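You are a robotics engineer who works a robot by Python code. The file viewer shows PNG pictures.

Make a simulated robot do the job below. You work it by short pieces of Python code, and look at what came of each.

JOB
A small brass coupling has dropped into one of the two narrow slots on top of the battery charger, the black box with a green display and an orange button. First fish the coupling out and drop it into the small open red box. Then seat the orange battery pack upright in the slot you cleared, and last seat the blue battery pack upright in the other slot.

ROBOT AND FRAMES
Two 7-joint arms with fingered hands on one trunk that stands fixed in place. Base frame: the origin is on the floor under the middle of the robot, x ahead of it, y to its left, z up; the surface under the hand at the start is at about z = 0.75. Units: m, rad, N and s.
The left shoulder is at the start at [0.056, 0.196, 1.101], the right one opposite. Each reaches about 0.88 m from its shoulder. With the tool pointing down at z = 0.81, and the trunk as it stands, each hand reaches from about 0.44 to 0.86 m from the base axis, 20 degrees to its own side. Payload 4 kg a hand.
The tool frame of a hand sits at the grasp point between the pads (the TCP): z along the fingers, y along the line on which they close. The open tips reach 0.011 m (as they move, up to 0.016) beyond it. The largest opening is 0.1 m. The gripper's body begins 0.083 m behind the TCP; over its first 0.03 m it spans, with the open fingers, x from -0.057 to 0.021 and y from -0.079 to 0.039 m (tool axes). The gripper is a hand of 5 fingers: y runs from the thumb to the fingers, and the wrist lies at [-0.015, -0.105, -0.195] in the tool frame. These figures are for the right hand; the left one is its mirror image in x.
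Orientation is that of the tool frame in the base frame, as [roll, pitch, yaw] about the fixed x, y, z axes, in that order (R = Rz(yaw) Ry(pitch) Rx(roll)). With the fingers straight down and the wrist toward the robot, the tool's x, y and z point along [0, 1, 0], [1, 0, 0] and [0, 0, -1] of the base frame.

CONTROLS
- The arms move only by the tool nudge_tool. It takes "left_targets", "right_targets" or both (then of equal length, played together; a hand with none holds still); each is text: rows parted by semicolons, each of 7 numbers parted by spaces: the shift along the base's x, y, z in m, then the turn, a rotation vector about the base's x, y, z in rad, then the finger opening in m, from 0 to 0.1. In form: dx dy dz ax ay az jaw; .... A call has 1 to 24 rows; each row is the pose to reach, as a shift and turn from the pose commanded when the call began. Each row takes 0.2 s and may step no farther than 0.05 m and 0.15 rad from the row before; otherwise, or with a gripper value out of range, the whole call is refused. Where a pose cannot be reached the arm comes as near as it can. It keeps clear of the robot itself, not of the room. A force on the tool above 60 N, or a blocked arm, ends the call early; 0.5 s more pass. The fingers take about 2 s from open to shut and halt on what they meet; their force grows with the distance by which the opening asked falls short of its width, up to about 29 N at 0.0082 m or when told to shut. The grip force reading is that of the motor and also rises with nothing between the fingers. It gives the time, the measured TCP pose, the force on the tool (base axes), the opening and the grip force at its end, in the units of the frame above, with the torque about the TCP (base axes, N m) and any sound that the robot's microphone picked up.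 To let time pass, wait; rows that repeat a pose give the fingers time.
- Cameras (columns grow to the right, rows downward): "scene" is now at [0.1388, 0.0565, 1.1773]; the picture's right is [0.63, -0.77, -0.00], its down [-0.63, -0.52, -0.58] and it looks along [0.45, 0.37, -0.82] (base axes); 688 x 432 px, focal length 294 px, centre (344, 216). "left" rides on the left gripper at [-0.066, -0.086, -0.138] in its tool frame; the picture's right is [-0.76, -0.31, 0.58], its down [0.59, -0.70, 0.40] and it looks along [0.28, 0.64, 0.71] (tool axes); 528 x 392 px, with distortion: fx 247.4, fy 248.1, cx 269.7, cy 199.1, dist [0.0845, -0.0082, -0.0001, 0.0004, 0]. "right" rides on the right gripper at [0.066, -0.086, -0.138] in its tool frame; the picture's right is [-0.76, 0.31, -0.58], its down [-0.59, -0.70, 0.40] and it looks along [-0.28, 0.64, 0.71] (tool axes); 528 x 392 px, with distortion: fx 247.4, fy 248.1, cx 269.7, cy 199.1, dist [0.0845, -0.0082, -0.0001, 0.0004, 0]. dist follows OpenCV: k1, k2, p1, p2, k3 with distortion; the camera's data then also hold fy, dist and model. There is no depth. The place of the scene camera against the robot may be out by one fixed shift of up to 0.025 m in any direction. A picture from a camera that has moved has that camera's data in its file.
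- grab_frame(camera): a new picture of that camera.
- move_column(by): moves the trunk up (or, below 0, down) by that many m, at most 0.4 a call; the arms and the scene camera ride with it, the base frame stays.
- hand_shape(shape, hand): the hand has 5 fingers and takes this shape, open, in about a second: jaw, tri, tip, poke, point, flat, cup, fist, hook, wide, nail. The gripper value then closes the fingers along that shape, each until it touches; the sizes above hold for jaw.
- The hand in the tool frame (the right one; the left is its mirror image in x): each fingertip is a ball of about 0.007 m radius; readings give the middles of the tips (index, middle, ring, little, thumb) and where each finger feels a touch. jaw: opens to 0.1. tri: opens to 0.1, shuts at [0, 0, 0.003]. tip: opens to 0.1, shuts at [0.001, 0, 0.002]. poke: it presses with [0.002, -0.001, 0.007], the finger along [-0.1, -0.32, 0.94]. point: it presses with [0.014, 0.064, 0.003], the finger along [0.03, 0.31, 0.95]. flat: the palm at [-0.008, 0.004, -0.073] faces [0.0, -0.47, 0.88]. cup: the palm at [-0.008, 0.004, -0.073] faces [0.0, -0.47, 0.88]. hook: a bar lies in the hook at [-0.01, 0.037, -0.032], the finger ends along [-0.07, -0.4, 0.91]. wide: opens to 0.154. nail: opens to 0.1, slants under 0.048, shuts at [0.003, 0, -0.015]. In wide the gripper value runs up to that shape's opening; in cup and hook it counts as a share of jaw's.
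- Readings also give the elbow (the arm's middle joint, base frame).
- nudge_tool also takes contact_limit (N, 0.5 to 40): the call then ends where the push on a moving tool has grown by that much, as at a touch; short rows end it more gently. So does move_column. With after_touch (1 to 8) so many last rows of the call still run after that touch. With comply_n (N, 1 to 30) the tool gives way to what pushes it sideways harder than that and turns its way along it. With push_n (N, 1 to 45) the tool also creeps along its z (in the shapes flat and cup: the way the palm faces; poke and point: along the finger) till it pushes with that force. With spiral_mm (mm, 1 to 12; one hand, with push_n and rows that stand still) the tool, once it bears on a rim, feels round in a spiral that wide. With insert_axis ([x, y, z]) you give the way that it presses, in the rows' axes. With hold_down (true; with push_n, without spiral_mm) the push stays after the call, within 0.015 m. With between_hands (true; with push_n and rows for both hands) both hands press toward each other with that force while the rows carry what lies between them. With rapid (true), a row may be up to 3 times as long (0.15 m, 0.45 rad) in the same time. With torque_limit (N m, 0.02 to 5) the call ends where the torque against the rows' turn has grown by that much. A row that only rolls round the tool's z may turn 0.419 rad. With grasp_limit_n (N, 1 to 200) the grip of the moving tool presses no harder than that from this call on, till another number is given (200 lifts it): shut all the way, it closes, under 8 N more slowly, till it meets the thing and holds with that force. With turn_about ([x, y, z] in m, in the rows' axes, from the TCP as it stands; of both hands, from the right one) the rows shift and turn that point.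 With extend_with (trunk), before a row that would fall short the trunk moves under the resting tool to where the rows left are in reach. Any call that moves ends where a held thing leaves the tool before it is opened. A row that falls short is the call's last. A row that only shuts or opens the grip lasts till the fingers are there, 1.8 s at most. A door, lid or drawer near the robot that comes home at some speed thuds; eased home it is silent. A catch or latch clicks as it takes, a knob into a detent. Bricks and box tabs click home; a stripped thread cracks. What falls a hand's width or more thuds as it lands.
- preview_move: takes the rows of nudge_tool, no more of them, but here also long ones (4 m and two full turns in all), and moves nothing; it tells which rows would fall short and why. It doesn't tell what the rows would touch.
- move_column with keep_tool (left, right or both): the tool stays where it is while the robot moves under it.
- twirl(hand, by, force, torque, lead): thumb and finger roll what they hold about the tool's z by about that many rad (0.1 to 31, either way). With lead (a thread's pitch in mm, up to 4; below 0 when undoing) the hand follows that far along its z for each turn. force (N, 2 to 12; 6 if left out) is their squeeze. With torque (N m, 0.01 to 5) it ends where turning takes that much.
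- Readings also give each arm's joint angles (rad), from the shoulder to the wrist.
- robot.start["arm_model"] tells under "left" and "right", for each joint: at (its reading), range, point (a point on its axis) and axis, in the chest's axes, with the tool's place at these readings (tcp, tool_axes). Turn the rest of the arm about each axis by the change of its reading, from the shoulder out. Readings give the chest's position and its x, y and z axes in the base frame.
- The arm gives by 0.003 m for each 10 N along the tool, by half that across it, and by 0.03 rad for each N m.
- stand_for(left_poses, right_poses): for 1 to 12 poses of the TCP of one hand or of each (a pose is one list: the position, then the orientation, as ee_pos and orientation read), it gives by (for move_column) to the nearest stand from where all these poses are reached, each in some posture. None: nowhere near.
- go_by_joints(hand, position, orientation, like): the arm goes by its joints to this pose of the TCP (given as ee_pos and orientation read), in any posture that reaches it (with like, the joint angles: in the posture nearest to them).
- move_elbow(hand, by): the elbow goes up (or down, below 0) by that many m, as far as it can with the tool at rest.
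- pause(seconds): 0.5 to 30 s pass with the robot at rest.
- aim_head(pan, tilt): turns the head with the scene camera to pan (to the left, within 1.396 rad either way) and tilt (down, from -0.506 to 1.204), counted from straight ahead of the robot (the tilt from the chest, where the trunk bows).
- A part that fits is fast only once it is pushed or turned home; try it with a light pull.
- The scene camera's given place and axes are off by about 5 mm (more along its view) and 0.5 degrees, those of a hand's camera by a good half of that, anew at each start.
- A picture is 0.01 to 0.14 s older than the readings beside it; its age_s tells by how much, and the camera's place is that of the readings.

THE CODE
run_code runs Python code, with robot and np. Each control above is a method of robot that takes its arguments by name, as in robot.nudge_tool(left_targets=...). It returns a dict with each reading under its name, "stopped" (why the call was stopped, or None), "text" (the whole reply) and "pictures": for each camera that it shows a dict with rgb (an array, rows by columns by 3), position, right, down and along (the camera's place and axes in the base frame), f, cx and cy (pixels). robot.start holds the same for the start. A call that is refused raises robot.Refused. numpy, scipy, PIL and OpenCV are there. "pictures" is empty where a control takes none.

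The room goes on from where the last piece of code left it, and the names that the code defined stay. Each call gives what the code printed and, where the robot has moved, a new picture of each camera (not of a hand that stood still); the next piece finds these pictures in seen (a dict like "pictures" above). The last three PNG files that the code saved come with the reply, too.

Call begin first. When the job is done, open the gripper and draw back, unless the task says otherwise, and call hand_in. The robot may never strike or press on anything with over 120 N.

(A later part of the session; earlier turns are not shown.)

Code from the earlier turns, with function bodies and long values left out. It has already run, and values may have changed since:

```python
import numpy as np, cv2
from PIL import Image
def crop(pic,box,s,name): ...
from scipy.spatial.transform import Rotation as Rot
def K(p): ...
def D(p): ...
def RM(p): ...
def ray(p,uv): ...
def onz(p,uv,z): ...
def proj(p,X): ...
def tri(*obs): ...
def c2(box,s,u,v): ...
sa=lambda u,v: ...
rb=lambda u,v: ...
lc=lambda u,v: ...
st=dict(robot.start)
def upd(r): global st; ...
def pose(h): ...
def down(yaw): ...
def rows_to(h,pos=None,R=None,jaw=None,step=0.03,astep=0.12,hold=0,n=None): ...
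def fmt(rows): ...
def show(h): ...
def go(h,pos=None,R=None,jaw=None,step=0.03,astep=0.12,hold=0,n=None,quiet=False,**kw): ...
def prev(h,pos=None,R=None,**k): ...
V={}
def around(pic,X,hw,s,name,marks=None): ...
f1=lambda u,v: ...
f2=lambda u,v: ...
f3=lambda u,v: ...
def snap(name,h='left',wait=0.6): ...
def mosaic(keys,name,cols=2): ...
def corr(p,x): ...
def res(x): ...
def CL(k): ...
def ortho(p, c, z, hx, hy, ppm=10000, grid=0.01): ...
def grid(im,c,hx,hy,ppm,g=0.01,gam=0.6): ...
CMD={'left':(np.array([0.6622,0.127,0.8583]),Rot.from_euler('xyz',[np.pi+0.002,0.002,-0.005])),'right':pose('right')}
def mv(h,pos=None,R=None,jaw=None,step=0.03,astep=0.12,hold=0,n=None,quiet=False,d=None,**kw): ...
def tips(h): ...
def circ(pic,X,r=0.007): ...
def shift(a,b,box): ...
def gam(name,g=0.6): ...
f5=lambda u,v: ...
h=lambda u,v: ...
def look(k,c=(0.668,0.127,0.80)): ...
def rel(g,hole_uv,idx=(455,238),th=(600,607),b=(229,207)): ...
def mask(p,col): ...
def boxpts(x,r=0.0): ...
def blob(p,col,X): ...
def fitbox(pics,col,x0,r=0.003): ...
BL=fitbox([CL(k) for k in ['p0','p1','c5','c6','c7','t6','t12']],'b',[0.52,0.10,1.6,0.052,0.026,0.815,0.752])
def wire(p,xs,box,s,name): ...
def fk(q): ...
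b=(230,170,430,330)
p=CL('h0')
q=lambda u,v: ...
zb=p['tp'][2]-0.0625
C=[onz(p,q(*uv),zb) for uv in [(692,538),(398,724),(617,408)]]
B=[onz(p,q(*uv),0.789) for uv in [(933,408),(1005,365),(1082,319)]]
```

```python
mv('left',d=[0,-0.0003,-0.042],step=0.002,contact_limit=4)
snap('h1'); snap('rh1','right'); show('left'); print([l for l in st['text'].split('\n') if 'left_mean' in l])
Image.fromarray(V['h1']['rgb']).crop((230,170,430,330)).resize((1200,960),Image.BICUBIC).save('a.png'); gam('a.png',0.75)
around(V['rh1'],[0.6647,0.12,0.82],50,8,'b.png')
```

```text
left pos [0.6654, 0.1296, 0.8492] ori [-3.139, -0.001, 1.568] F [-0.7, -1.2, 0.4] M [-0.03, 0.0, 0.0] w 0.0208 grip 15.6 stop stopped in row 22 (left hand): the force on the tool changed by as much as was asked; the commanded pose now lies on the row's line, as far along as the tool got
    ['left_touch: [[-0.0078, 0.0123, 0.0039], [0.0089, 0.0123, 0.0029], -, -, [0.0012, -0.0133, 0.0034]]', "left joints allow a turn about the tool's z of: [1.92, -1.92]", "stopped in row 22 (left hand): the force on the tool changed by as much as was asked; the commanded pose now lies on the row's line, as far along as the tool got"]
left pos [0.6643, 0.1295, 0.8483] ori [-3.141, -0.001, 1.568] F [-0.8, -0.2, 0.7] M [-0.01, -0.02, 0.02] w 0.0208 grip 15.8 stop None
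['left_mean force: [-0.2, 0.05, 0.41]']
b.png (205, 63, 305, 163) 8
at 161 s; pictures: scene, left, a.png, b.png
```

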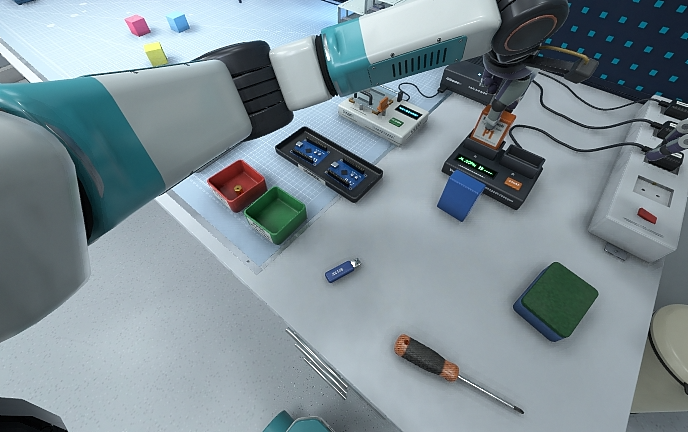

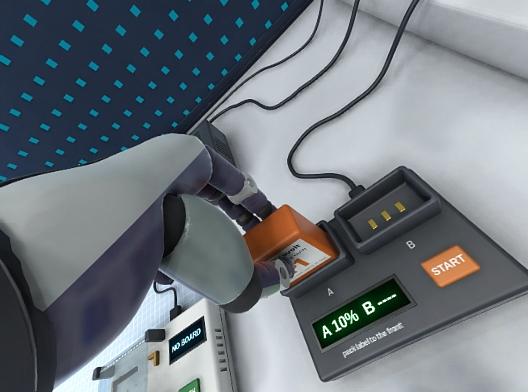

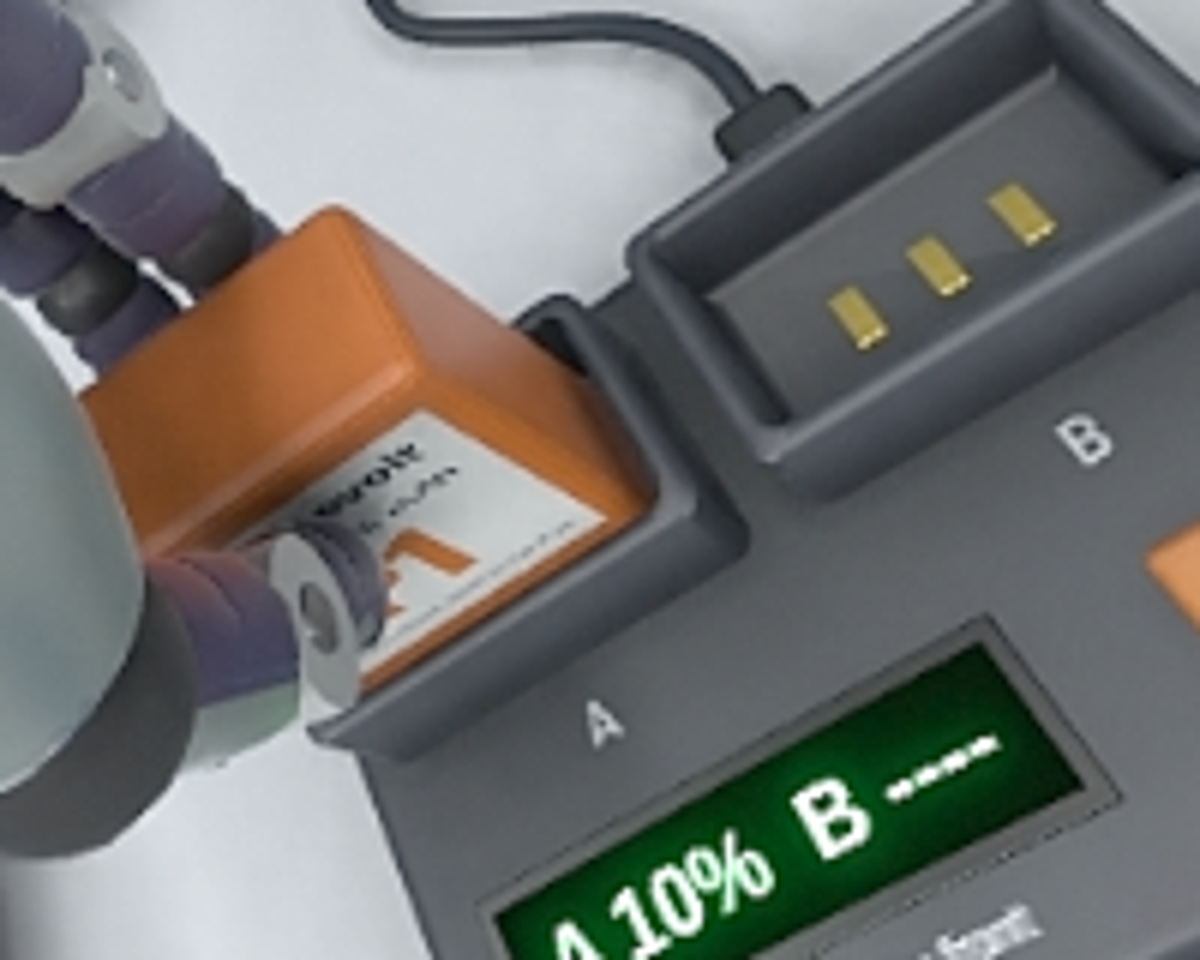

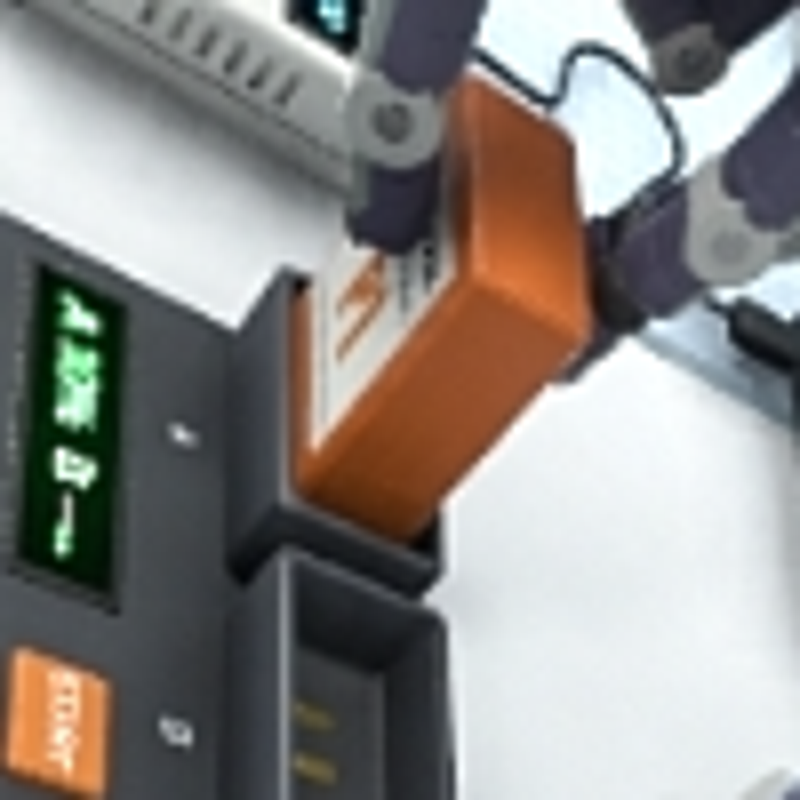

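```python
mv('left',jaw=0.03,hold=4,quiet=True)
mv('left',jaw=0.05,hold=3)
mv('left',d=[0,0,0.07],step=0.012)
snap('h2'); snap('rh2','right')
around(V['rh2'],[0.6647,0.12,0.82],50,8,'b.png')
yb=BL[2]-np.pi
p0,R0=pose('left')
def yawrows(p0,y0,way):
    rows=[]
    for P_,y in way: rows.append(list(np.array(P_)-p0)+[0,0,y-y0,0.05])
    return fmt(rows)
way=[([0.55,0.13,0.93],1.0),([0.5225,0.1065,0.92],0.3),([0.5225,0.1065,0.92],-0.4),([0.5225,0.1065,0.92],-1.0),([0.5225,0.1065,0.92],yb),([0.5225,0.1065,0.815],yb),([0.5225,0.1065,0.92],yb),([0.5225,0.1065,0.92],-0.5),([0.5225,0.1065,0.92],0.5),([0.56,0.06,0.92],1.57),([0.666,0.0585,0.92],1.57),([0.666,0.0585,0.848],1.57)]
print(robot.preview_move(left_targets=yawrows(p0,np.pi/2,way))['text'])
```

```text
left pos [0.6643, 0.1307, 0.8479] ori [-3.141, -0.001, 1.568] F [-0.1, 0.0, -0.6] M [-0.02, -0.01, -0.03] w 0.0495 grip 0.1 stop None
    ["left joints allow a turn about the tool's z of: [1.92, -1.92]"]
left pos [0.6642, 0.1317, 0.9193] ori [-3.141, -0.001, 1.568] F [0.1, 0.3, 0.9] M [0.0, 0.02, 0.0] w 0.0495 grip 0.1 stop None
    ["left joints allow a turn about the tool's z of: [1.92, -1.92]"]
b.png (206, 63, 306, 163) 8
every row is in reach
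left fingertips at the last pose, as now bent (base frame): [[0.698, 0.049, 0.844], [0.699, 0.067, 0.844], [0.65, 0.081, 0.889], [0.651, 0.091, 0.897], [0.634, 0.058, 0.845]]
at 168 s; pictures: scene, left, b.png
```

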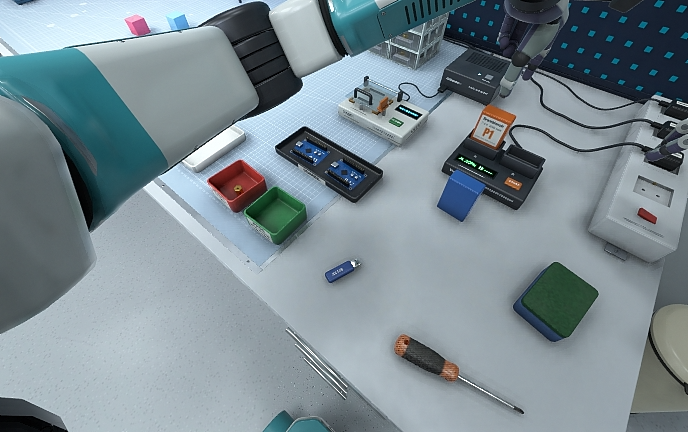

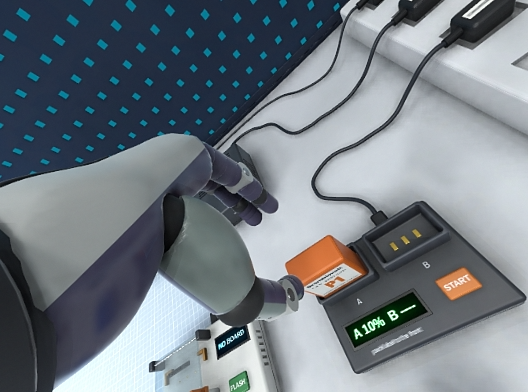

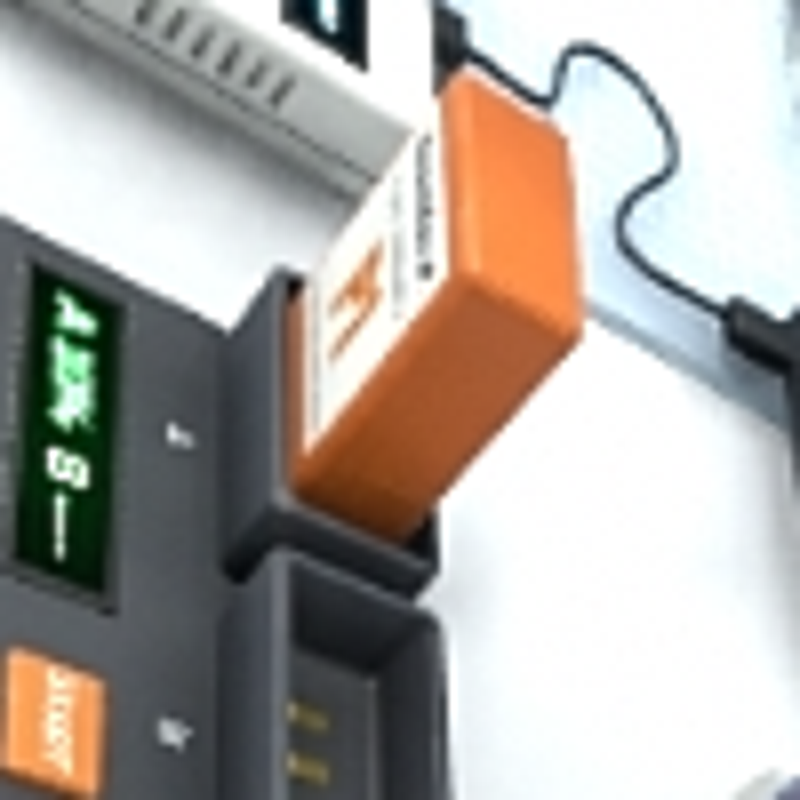

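```python
mv('left',[0.5225,0.1065,0.93],down(0.0),quiet=True)
mv('left',[0.5225,0.1065,0.91],down(yb))
print(st['left_joint angles']); print(fk(st['left_joint angles']))
mv('left',[0.5225,0.1065,0.865],step=0.01,contact_limit=3)
print(fk(st['left_joint angles'])[3:])
snap('k0'); snap('rk0','right')
wire(CL('k0'),[BL],(200,150,400,350),5,'a.png')
Image.fromarray(V['rk0']['rgb']).save('b.png')
```

```text
left pos [0.5212, 0.1089, 0.9096] ori [3.138, 0.0, -1.612] F [0.6, -0.4, 0.5] M [0.02, -0.04, 0.0] w 0.0497 grip 0.0 stop None
    ["left joints allow a turn about the tool's z of: [0.873, -5.061]"]
[1.728, 0.387, -1.627, 1.197, 2.096, -1.997, -2.274]
[[0.0568 0.1248 1.1012]
 [0.0568 0.1957 1.1012]
 [0.1521 0.2346 1.1046]
 [0.3859 0.2972 1.1113]
 [0.4779 0.2448 1.1098]
 [0.6266 0.0891 1.1039]
 [0.5934 0.0905 1.0601]
 [0.5214 0.1086 0.9094]]
left pos [0.5218, 0.1084, 0.8644] ori [3.14, -0.001, -1.609] F [0.0, 0.9, 0.8] M [0.02, -0.01, -0.02] w 0.0497 grip 0.0 stop None
    ["left joints allow a turn about the tool's z of: [0.873, -2.269]"]
[[0.3874 0.2921 1.1112]
 [0.4791 0.2412 1.097 ]
 [0.627  0.0893 1.0591]
 [0.5939 0.0906 1.0154]
 [0.5219 0.1083 0.8645]]
at 178 s; pictures: scene, left, a.png, b.png
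```

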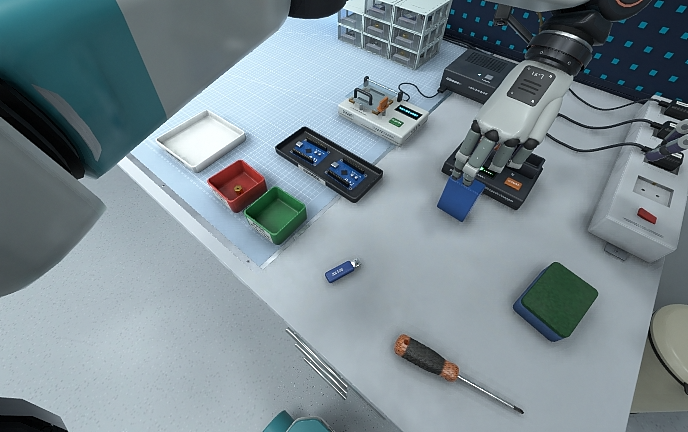

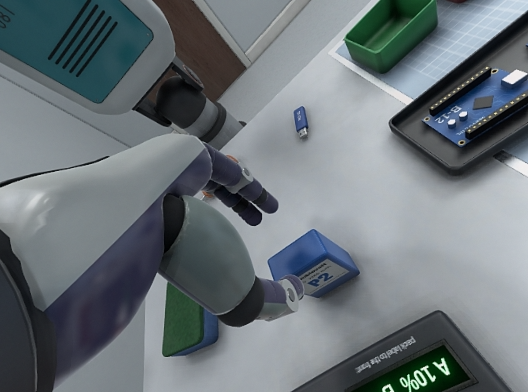

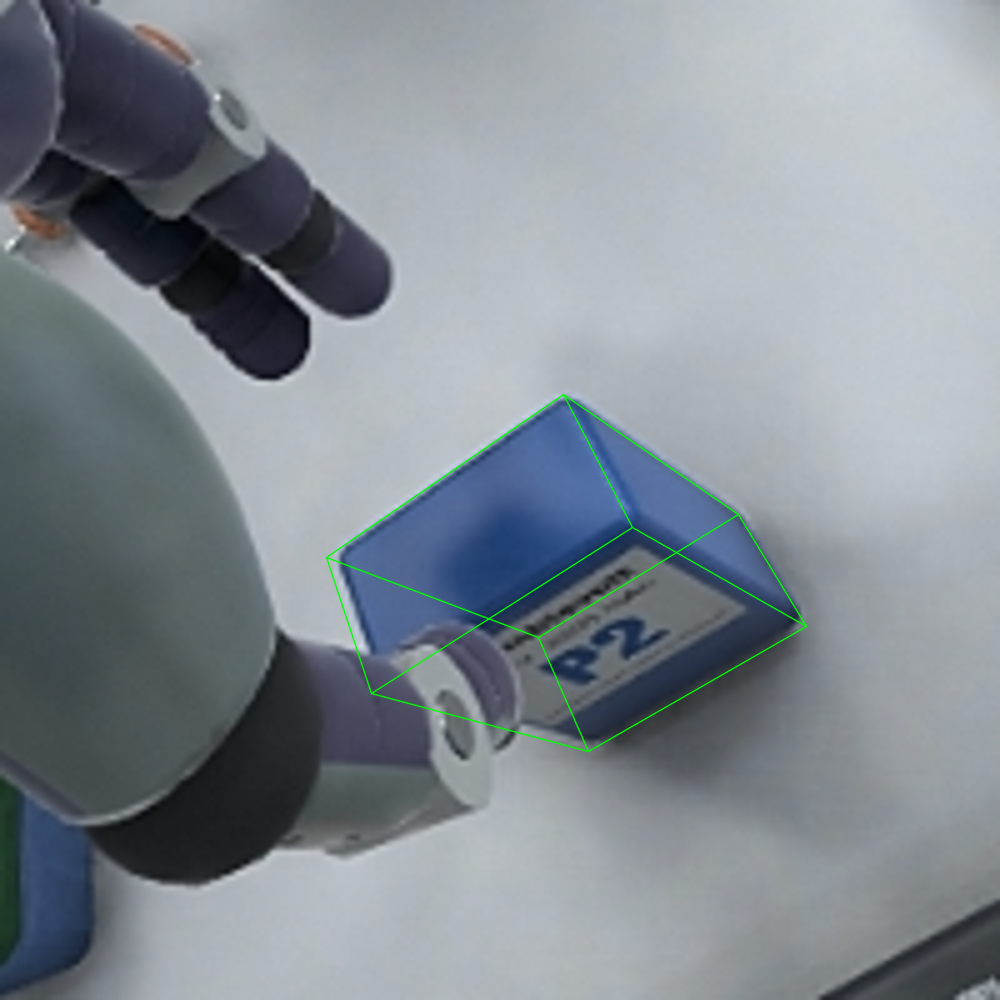

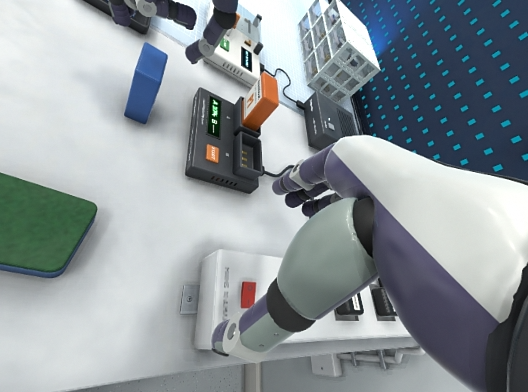

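```python
r=mv('left',[0.5222,0.1058,0.815],step=0.005,contact_limit=2)
if not r['stopped']:
    mv('left',jaw=0.032,hold=3,quiet=True)
    mv('left',jaw=0.0,hold=3,grasp_limit_n=16)
    snap('k1')
    mv('left',d=[0,0,0.025],step=0.005)
    snap('k2'); print([l for l in st['text'].split('\n') if 'left_mean' in l])
    Image.fromarray(np.hstack([np.array(Image.fromarray(V[k]['rgb']).crop((220,170,370,320)).resize((750,750),Image.BICUBIC)) for k in ['k1','k2']])).save('a.png')
```

```text
left pos [0.5219, 0.1062, 0.814] ori [3.14, -0.001, -1.609] F [0.9, 0.0, 0.1] M [0.01, 0.02, -0.01] w 0.0497 grip 0.1 stop None
    ["left joints allow a turn about the tool's z of: [0.873, -2.094]"]
left pos [0.5217, 0.1062, 0.8149] ori [3.14, -0.001, -1.609] F [-0.2, 0.4, -0.1] M [0.01, 0.02, -0.03] w 0.0217 grip 15.9 stop None
    ['left_touch: [[-0.0099, 0.0127, 0.0037], [0.0089, 0.0124, 0.0035], -, -, [0.0003, -0.0125, 0.0031]]', "left joints allow a turn about the tool's z of: [0.873, -2.094]"]
left pos [0.5219, 0.1073, 0.8387] ori [3.14, -0.001, -1.609] F [-0.8, -1.3, -1.2] M [0.01, 0.0, -0.02] w 0.0217 grip 16.1 stop None
    ['left_touch: [[-0.0076, 0.0127, 0.0044], [0.0094, 0.0131, 0.0033], -, -, [-0.0001, -0.0131, 0.0023]]', "left joints allow a turn about the tool's z of: [0.873, -2.094]"]
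['left_mean force: [-0.22, 0.12, -1.72]']
at 187 s; pictures: scene, left, a.png
```

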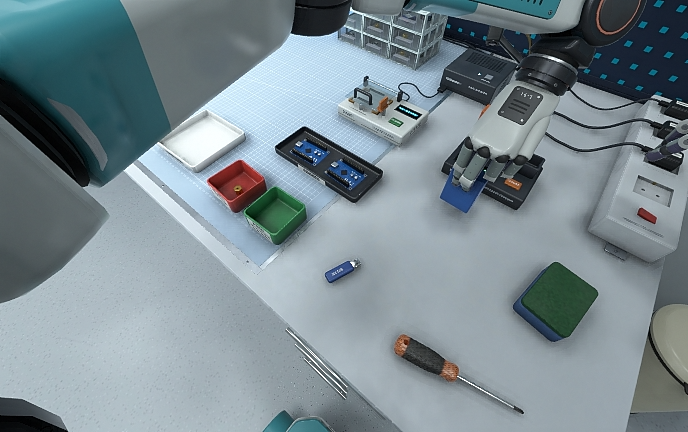

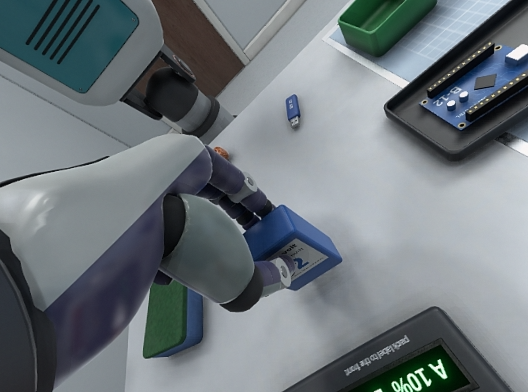

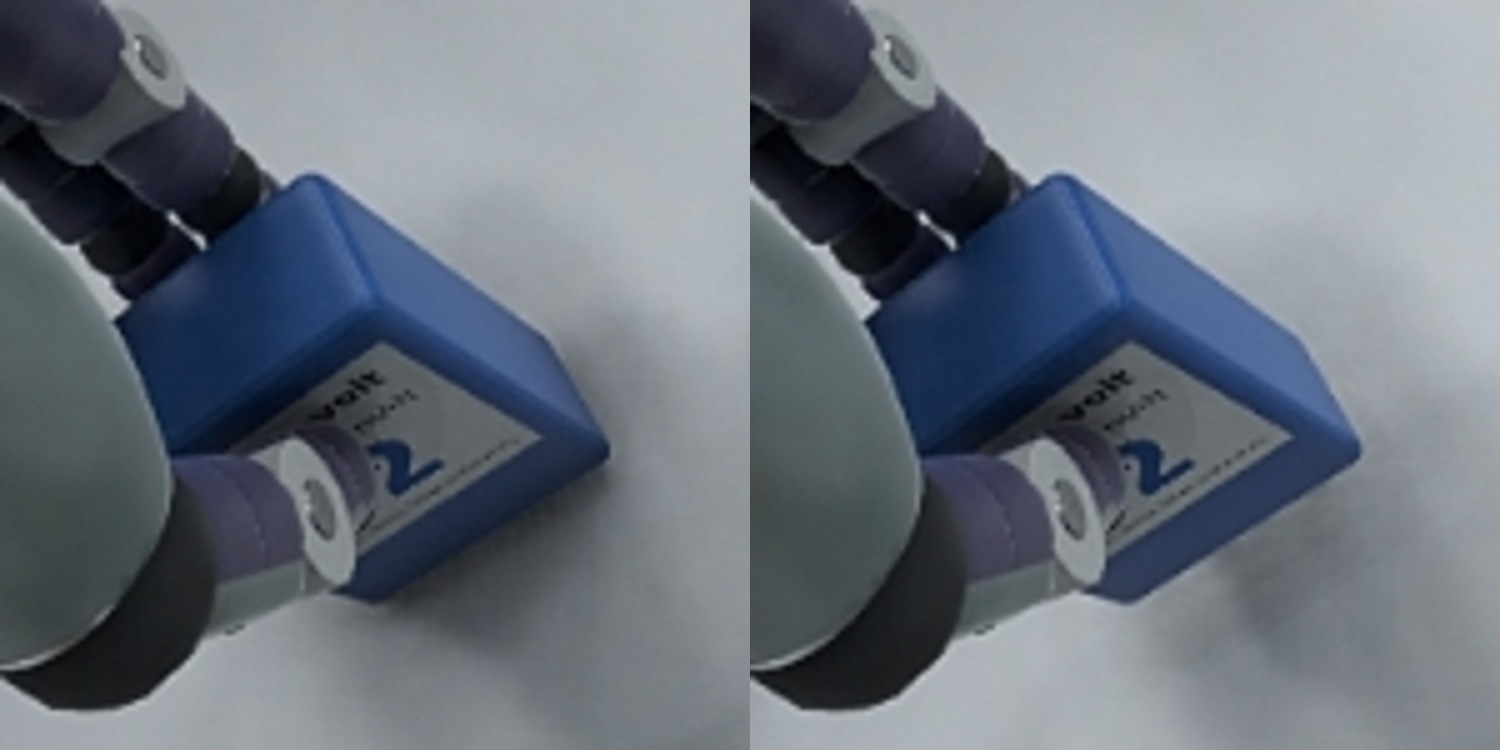

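```python
mv('right',d=[0,-0.03,0.01],quiet=True)
mv('left',[0.5222,0.1058,0.92],step=0.02,quiet=True)
mv('left',[0.53,0.10,0.92],down(0),astep=0.1,quiet=True)
mv('left',[0.57,0.057,0.92],down(np.pi/2),astep=0.1); print(st['left_joint angles'])
prev('left',[0.666,0.057,0.848],down(np.pi/2),jaw=0.0)
mv('left',[0.666,0.057,0.92],step=0.015,quiet=True)
mv('left',[0.666,0.057,0.888],step=0.006,contact_limit=3)
snap('m0'); snap('rm0','right'); show('left')
Image.fromarray(V['m0']['rgb']).crop((230,190,430,350)).resize((1200,960),Image.BICUBIC).save('a.png'); gam('a.png',0.75)
around(V['rm0'],[0.6647,0.07,0.83],50,8,'b.png')
```

```text
left pos [0.5703, 0.0577, 0.9193] ori [3.138, 0.003, 1.572] F [-0.8, 0.0, -1.0] M [-0.01, 0.02, 0.0] w 0.021 grip 16.2 stop None
    ['left_touch: [[-0.0071, 0.0112, 0.0026], [0.0087, 0.0118, 0.0026], -, -, [-0.0003, -0.0134, 0.0028]]', "left joints allow a turn about the tool's z of: [3.665, -2.269]"]
[2.124, 0.522, -2.1, 1.929, 1.126, -1.066, 1.576]
every row is in reach
left fingertips at the last pose, as now bent (base frame): [[0.682, 0.051, 0.845], [0.681, 0.067, 0.845], [0.645, 0.081, 0.904], [0.648, 0.09, 0.911], [0.646, 0.058, 0.845]]
left pos [0.6639, 0.0601, 0.8868] ori [3.136, 0.001, 1.569] F [0.5, -0.4, -0.8] M [0.0, -0.02, -0.01] w 0.0198 grip 16.3 stop None
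    ['left_touch: [[-0.0074, 0.012, 0.004], [0.0095, 0.0116, 0.0043], -, -, [-0.0002, -0.0136, 0.0033]]', "left joints allow a turn about the tool's z of: [1.92, -1.745]"]
left pos [0.6639, 0.0601, 0.887] ori [3.136, 0.001, 1.569] F [0.3, -0.5, -0.7] M [-0.01, 0.0, 0.0] w 0.0198 grip 16.2 stop None
b.png (206, 74, 306, 174) 8
at 202 s; pictures: scene, right, left, a.png, b.png
```

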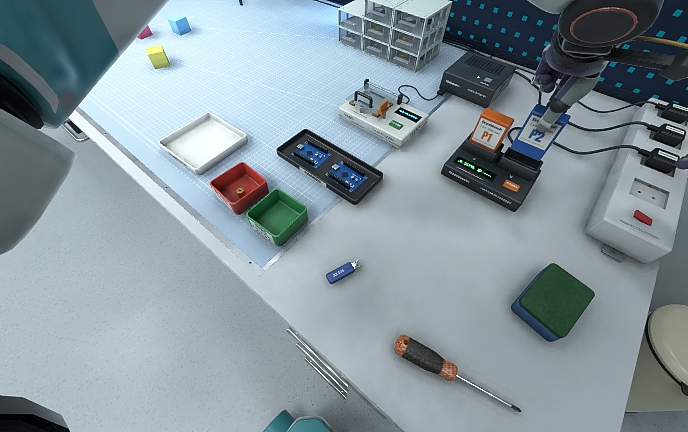

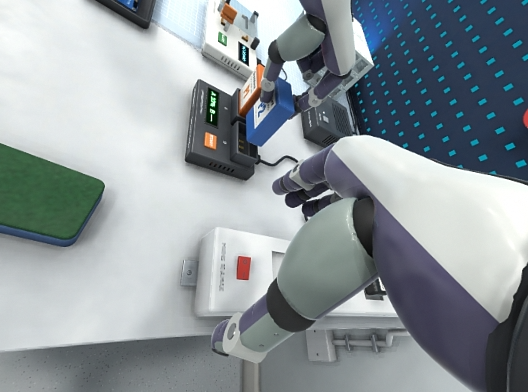

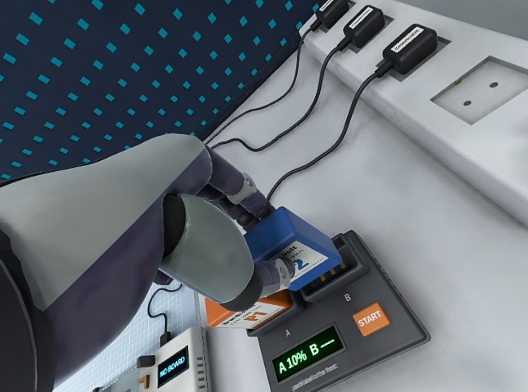

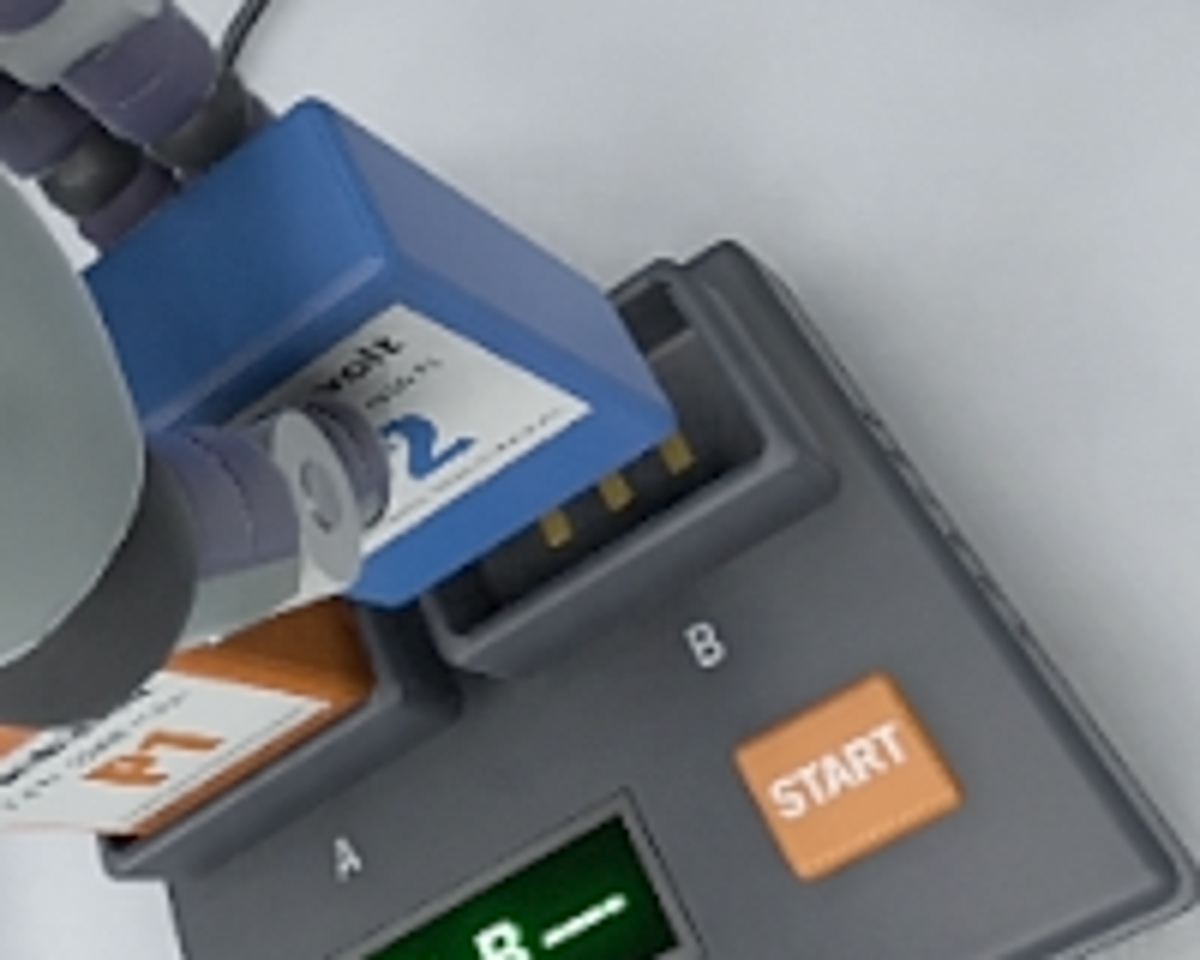

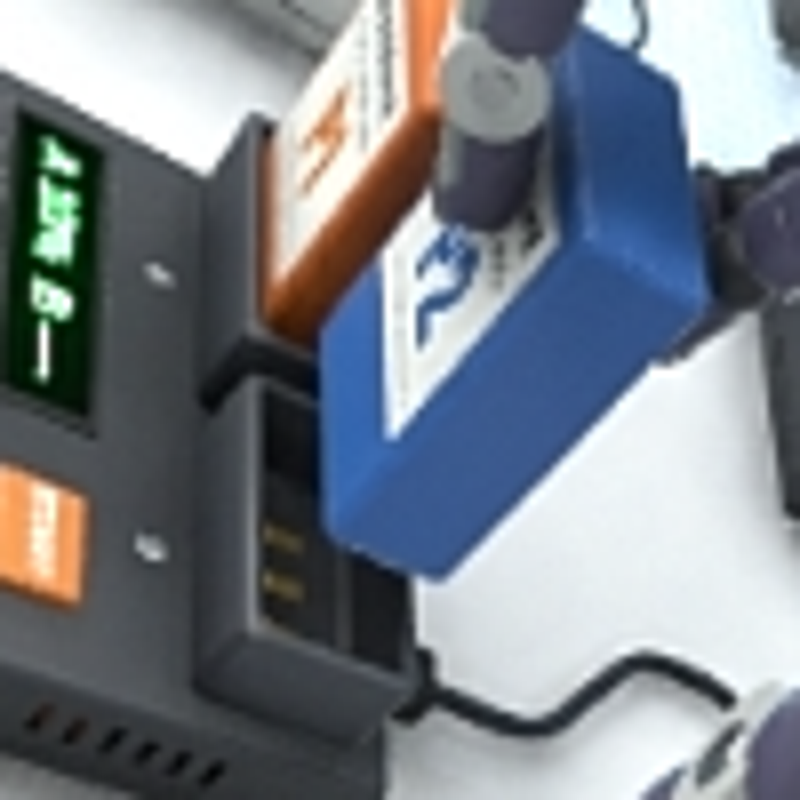

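```python
p=CL('m0'); q=lambda u,v:c2((230,190),6,u,v)
zb=p['tp'][2]-0.0625
C=[onz(p,q(*uv),zb) for uv in [(682,428),(388,612),(606,298)]]; print(C,'centre',(C[1]+C[2])/2,'L',C[1]-C[0],'W',C[2]-C[0])
print('top',[onz(p,q(*uv),zb+0.078) for uv in [(385,265),(311,92)]])
print('A,B letters',onz(p,q(346,859),0.7847),onz(p,q(705,645),0.7847))
print('B contact near ends',[onz(p,q(*uv),0.789) for uv in [(561,544),(621,507),(683,470)]])
print(st['left_joint angles'],st['chest position'],st['chest axes'],CMD['left'][0])
```

```text
[array([0.6525, 0.0354, 0.8244]), array([0.6524, 0.0873, 0.8244]), array([0.6745, 0.0354, 0.8244])] centre [0.6634 0.0614 0.8244] L [-0.0001  0.0519  0.    ] W [0.022 0.    0.   ]
top [array([0.652 , 0.0367, 0.9024]), array([0.676 , 0.036 , 0.9024])]
A,B letters [0.6374 0.1297 0.7847] [0.6382 0.0579 0.7847]
B contact near ends [array([0.6606, 0.0702, 0.789 ]), array([0.6606, 0.0582, 0.789 ]), array([0.6605, 0.0463, 0.789 ])]
[1.983, 0.407, -2.096, 1.529, 1.192, -0.923, 1.339] [0.0354, -0.001, 1.1123] [[0.9933, -0.0001, -0.1158], [0.0001, 1.0, 0.0], [0.1158, 0.0, 0.9933]] [0.666 0.057 0.888]
at 202 s; pictures: none, as the robot has not moved
```

```python
mv('left',d=[0,-0.002,-0.012],step=0.003,contact_limit=3)
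snap('m1'); show('left'); print(st['chest position'])
Image.fromarray(V['m1']['rgb']).crop((230,190,430,350)).resize((1200,960),Image.BICUBIC).save('a.png'); gam('a.png',0.75)
```

```text
left pos [0.6643, 0.0573, 0.8751] ori [3.136, 0.001, 1.569] F [0.4, -0.5, -0.3] M [0.0, -0.03, 0.0] w 0.0198 grip 16.4 stop None
    ['left_touch: [[-0.0072, 0.0123, 0.0039], [0.0097, 0.0116, 0.0034], -, -, [0.0004, -0.0142, 0.0029]]', "left joints allow a turn about the tool's z of: [1.92, -1.745]"]
left pos [0.6642, 0.0575, 0.875] ori [3.136, 0.001, 1.569] F [-0.5, 0.1, -0.7] M [0.0, -0.02, 0.0] w 0.0198 grip 16.0 stop None
[0.0356, 0.0001, 1.1083]
at 205 s; pictures: scene, left, a.png
```

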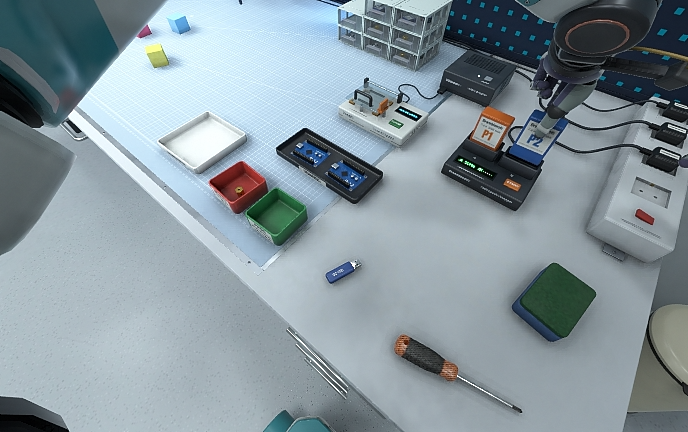

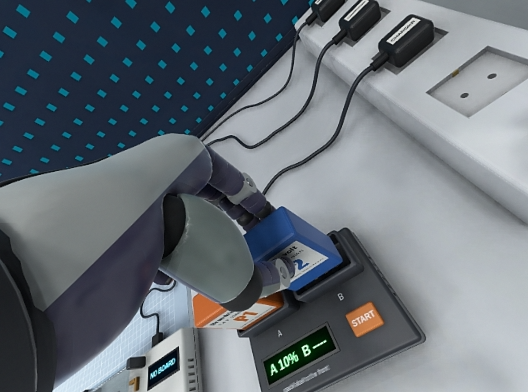

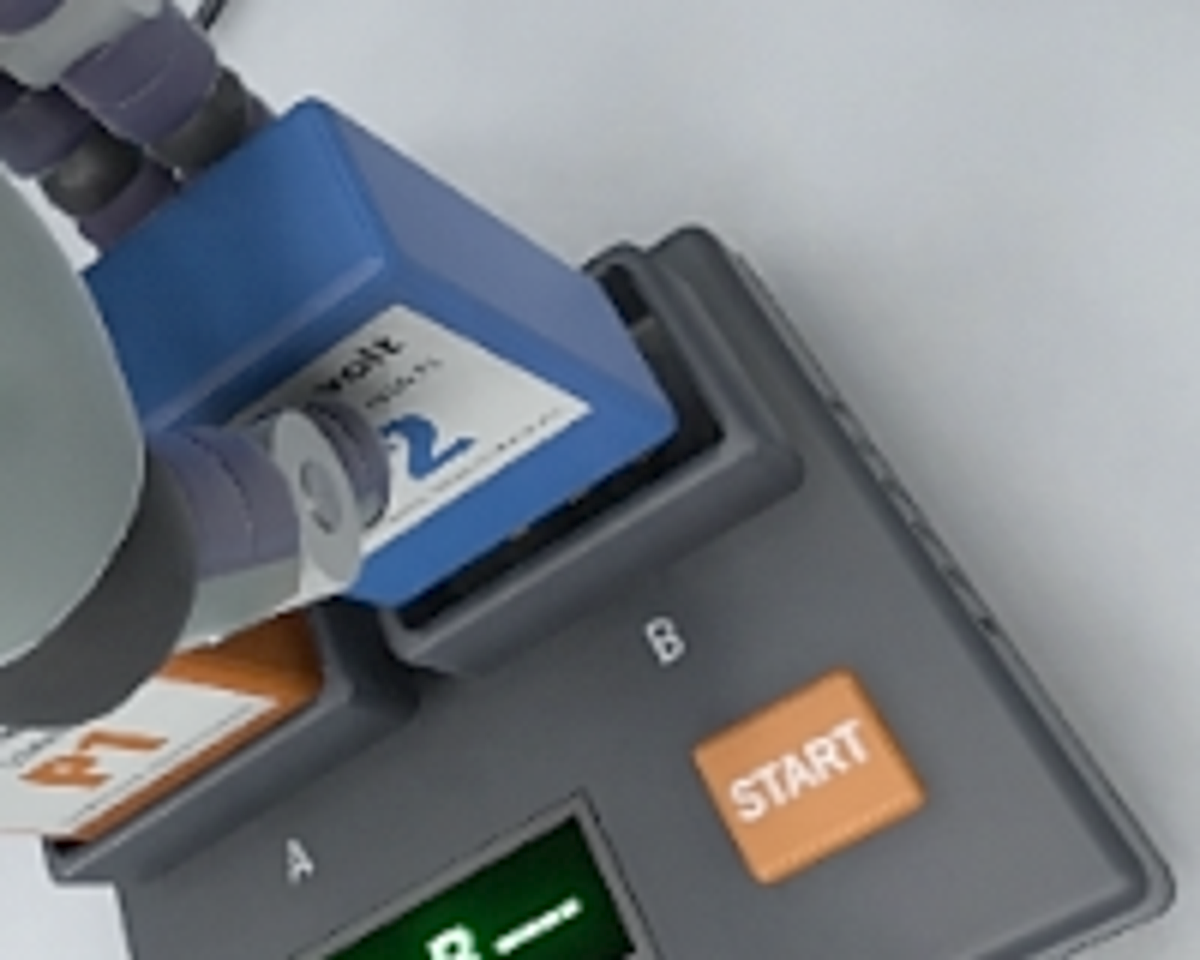

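```python
p=CL('m1'); zb=p['tp'][2]-0.0625
C=[onz(p,q(*uv),zb) for uv in [(682,428),(388,612),(606,298)]]; cc=(C[1]+C[2])/2
LB=onz(p,q(665,641),0.7847); print(cc,LB)
dy=LB[1]+0.0003-cc[1]; dx=(LB[0]+0.0267)-(C[0][0]+0.012); print(dx,dy)
if abs(dx)<0.002 and abs(dy)<0.002:
    mv('left',d=[dx*0.7,dy*0.7,0],n=1,quiet=True)
    mv('left',d=[0,0,-0.031],step=0.002,contact_limit=4)
    snap('m2'); snap('rm2','right'); show('left'); print([l for l in st['text'].split('\n') if 'left_mean' in l])
    Image.fromarray(V['m2']['rgb']).crop((210,190,430,390)).resize((1100,1000),Image.BICUBIC).save('a.png'); gam('a.png',0.75)
    around(V['rm2'],[0.6647,0.08,0.82],50,8,'b.png')
```

```text
[0.6645 0.0597 0.8125] [0.639  0.058  0.7847]
0.00021885489888917586 -0.0014314747180820125
left pos [0.666, 0.056, 0.8685] ori [3.136, 0.001, 1.569] F [-0.9, -0.4, -1.7] M [-0.01, 0.0, 0.0] w 0.0212 grip 16.2 stop stopped in row 6 (left hand): the force on the tool changed by as much as was asked; the commanded pose now lies on the row's line, as far along as the tool got
    ['left_touch: [[-0.0089, 0.0118, 0.0032], [0.0089, 0.0119, 0.0027], -, -, [0.0012, -0.015, 0.0032]]', "left joints allow a turn about the tool's z of: [1.92, -1.745]", "stopped in row 6 (left hand): the force on the tool changed by as much as was asked; the commanded pose now lies on the row's line, as far along as the tool got"]
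left pos [0.6662, 0.0561, 0.8683] ori [3.136, 0.001, 1.569] F [-0.2, 0.3, -1.1] M [0.01, -0.03, 0.01] w 0.0213 grip 15.7 stop None
['left_mean force: [0.07, -0.02, -1.43]']
b.png (202, 73, 302, 173) 8
at 208 s; pictures: scene, left, a.png, b.png
```

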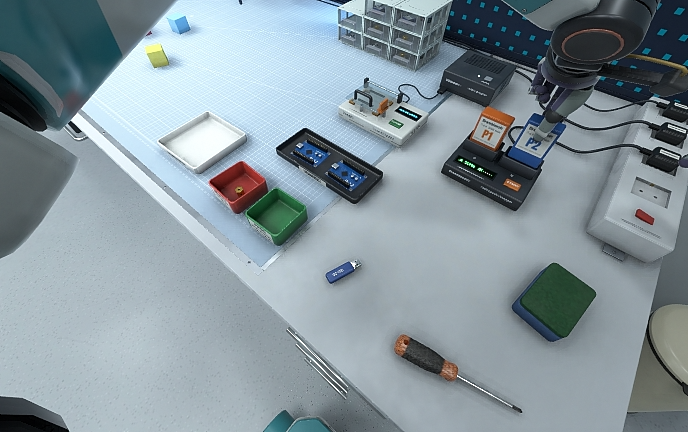

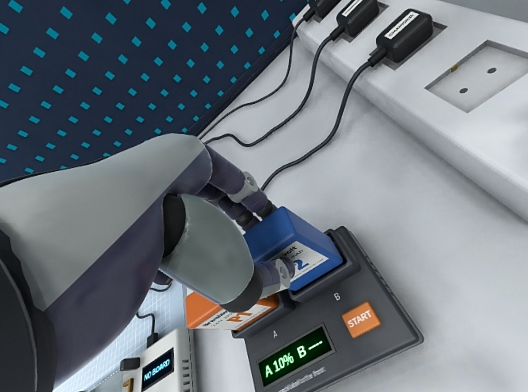

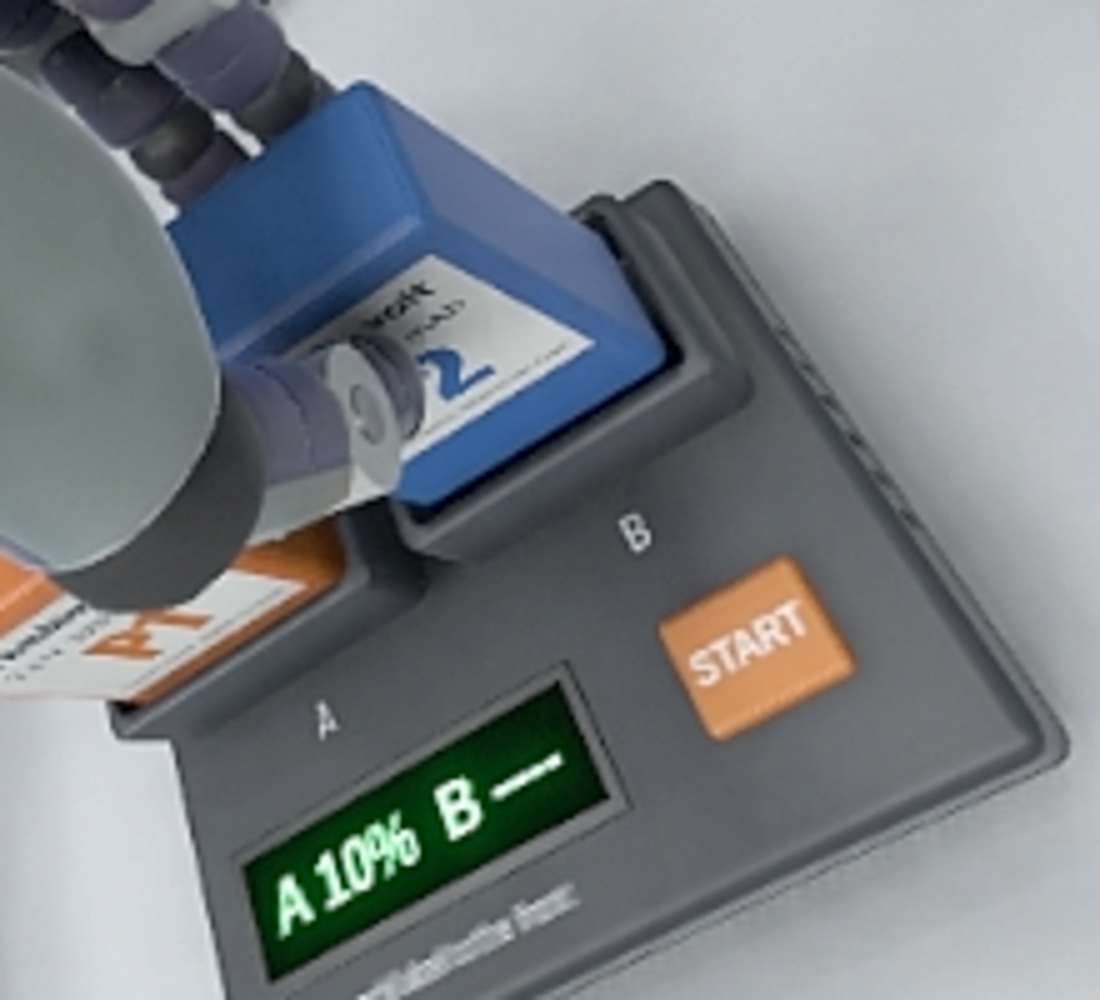

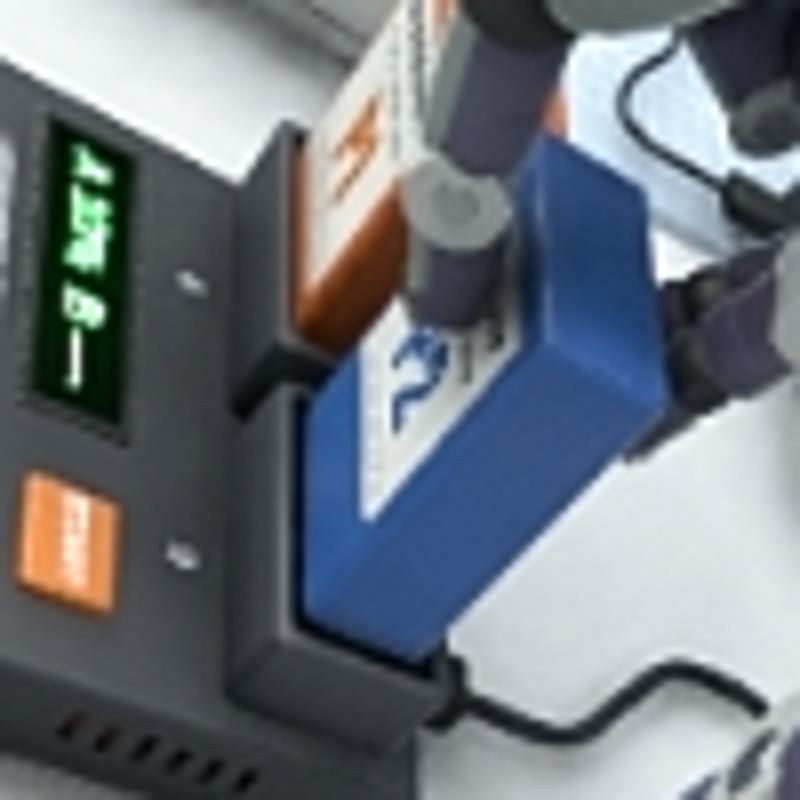

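```python
p=CL('m2'); q2=lambda u,v:c2((210,190),5,u,v); zb=p['tp'][2]-0.0625
C=[onz(p,q2(*uv),zb) for uv in [(669,362),(413,509),(603,243)]]; print('pack',C)
print('slot',[onz(p,q2(*uv),0.805) for uv in [(688,361),(417,528),(601,212)]], 'B',onz(p,q2(636,532),0.7847))
print('h1 orange slot',[onz(CL('h1'),c2((230,170),6,*uv),0.805) for uv in [(664,500),(560,310)]],onz(CL('h1'),c2((230,170),6,603,722),0.7847))
c=(0.6645,0.058)
Image.fromarray(np.vstack([grid(ortho(p,c,0.805,0.025,0.04,12000),c,0.025,0.04,12000,g=0.005)])).save('o.png')
```

```text
pack [array([0.6525, 0.0325, 0.8057]), array([0.6542, 0.0859, 0.8057]), array([0.6764, 0.032 , 0.8057])]
slot [array([0.6513, 0.0298, 0.805 ]), array([0.6513, 0.0869, 0.805 ]), array([0.682 , 0.0297, 0.805 ])] B [0.6387 0.0572 0.7847]
h1 orange slot [array([0.6519, 0.1018, 0.805 ]), array([0.6829, 0.1009, 0.805 ])] [0.6389 0.1289 0.7847]
at 208 s; pictures: o.png
```

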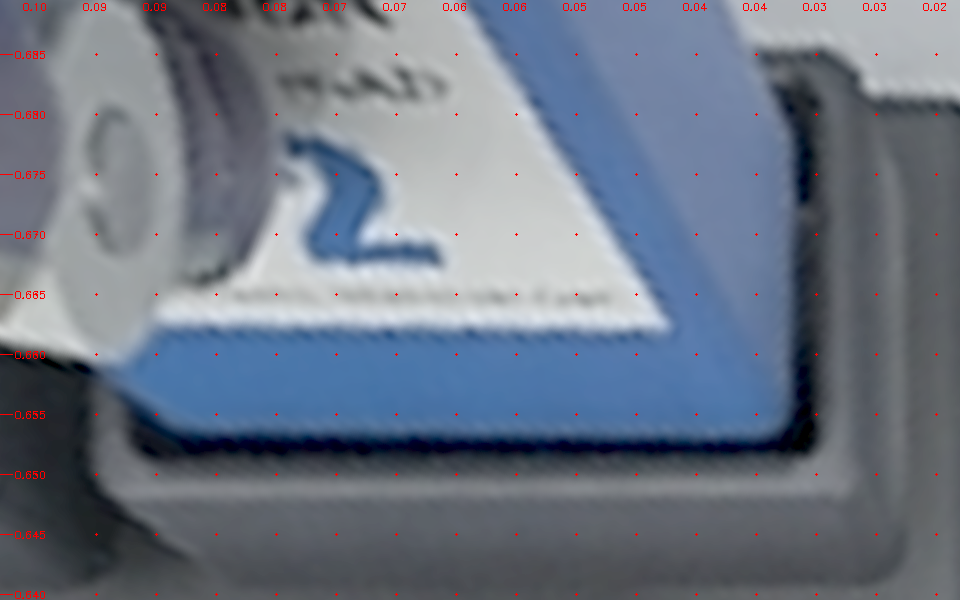

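```python
mv('left',d=[-0.001,-0.0012,0.002],R=Rot.from_euler('z',0.018)*CMD['left'][1],n=2,hold=1)
r=mv('left',d=[0,0,-0.026],step=0.0015,contact_limit=4)
snap('m3'); snap('rm3','right'); show('left'); print([l for l in st['text'].split('\n') if 'left_mean' in l])
Image.fromarray(V['m3']['rgb']).crop((210,190,430,390)).resize((1100,1000),Image.BICUBIC).save('a.png'); gam('a.png',0.75)
around(V['rm3'],[0.6647,0.08,0.82],50,8,'b.png')
```

```text
left pos [0.6645, 0.0545, 0.8698] ori [3.137, -0.001, 1.592] F [0.2, 0.2, -1.6] M [-0.03, -0.03, 0.02] w 0.0213 grip 16.2 stop None
    ['left_touch: [[-0.0101, 0.0125, 0.003], [0.009, 0.0113, 0.0032], -, -, [0.0006, -0.0144, 0.0034]]', "left joints allow a turn about the tool's z of: [1.92, -1.571]"]
left pos [0.6647, 0.0547, 0.8694] ori [3.137, -0.001, 1.592] F [0.4, 0.3, -0.9] M [0.01, -0.03, 0.0] w 0.0209 grip 16.1 stop stopped in row 5 (left hand): the force on the tool changed by as much as was asked; the commanded pose now lies on the row's line, as far along as the tool got
    ['left_touch: [[-0.008, 0.0123, 0.0041], [0.0084, 0.0118, 0.0032], -, -, [0.0002, -0.0138, 0.0039]]', "left joints allow a turn about the tool's z of: [1.92, -1.745]", "stopped in row 5 (left hand): the force on the tool changed by as much as was asked; the commanded pose now lies on the row's line, as far along as the tool got"]
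left pos [0.6632, 0.0533, 0.8693] ori [3.137, -0.001, 1.592] F [-0.5, -0.1, 0.1] M [0.0, -0.02, 0.01] w 0.0209 grip 16.0 stop None
['left_mean force: [0.26, -0.16, -0.44]']
b.png (202, 73, 302, 173) 8
at 211 s; pictures: scene, a.png, b.png
```

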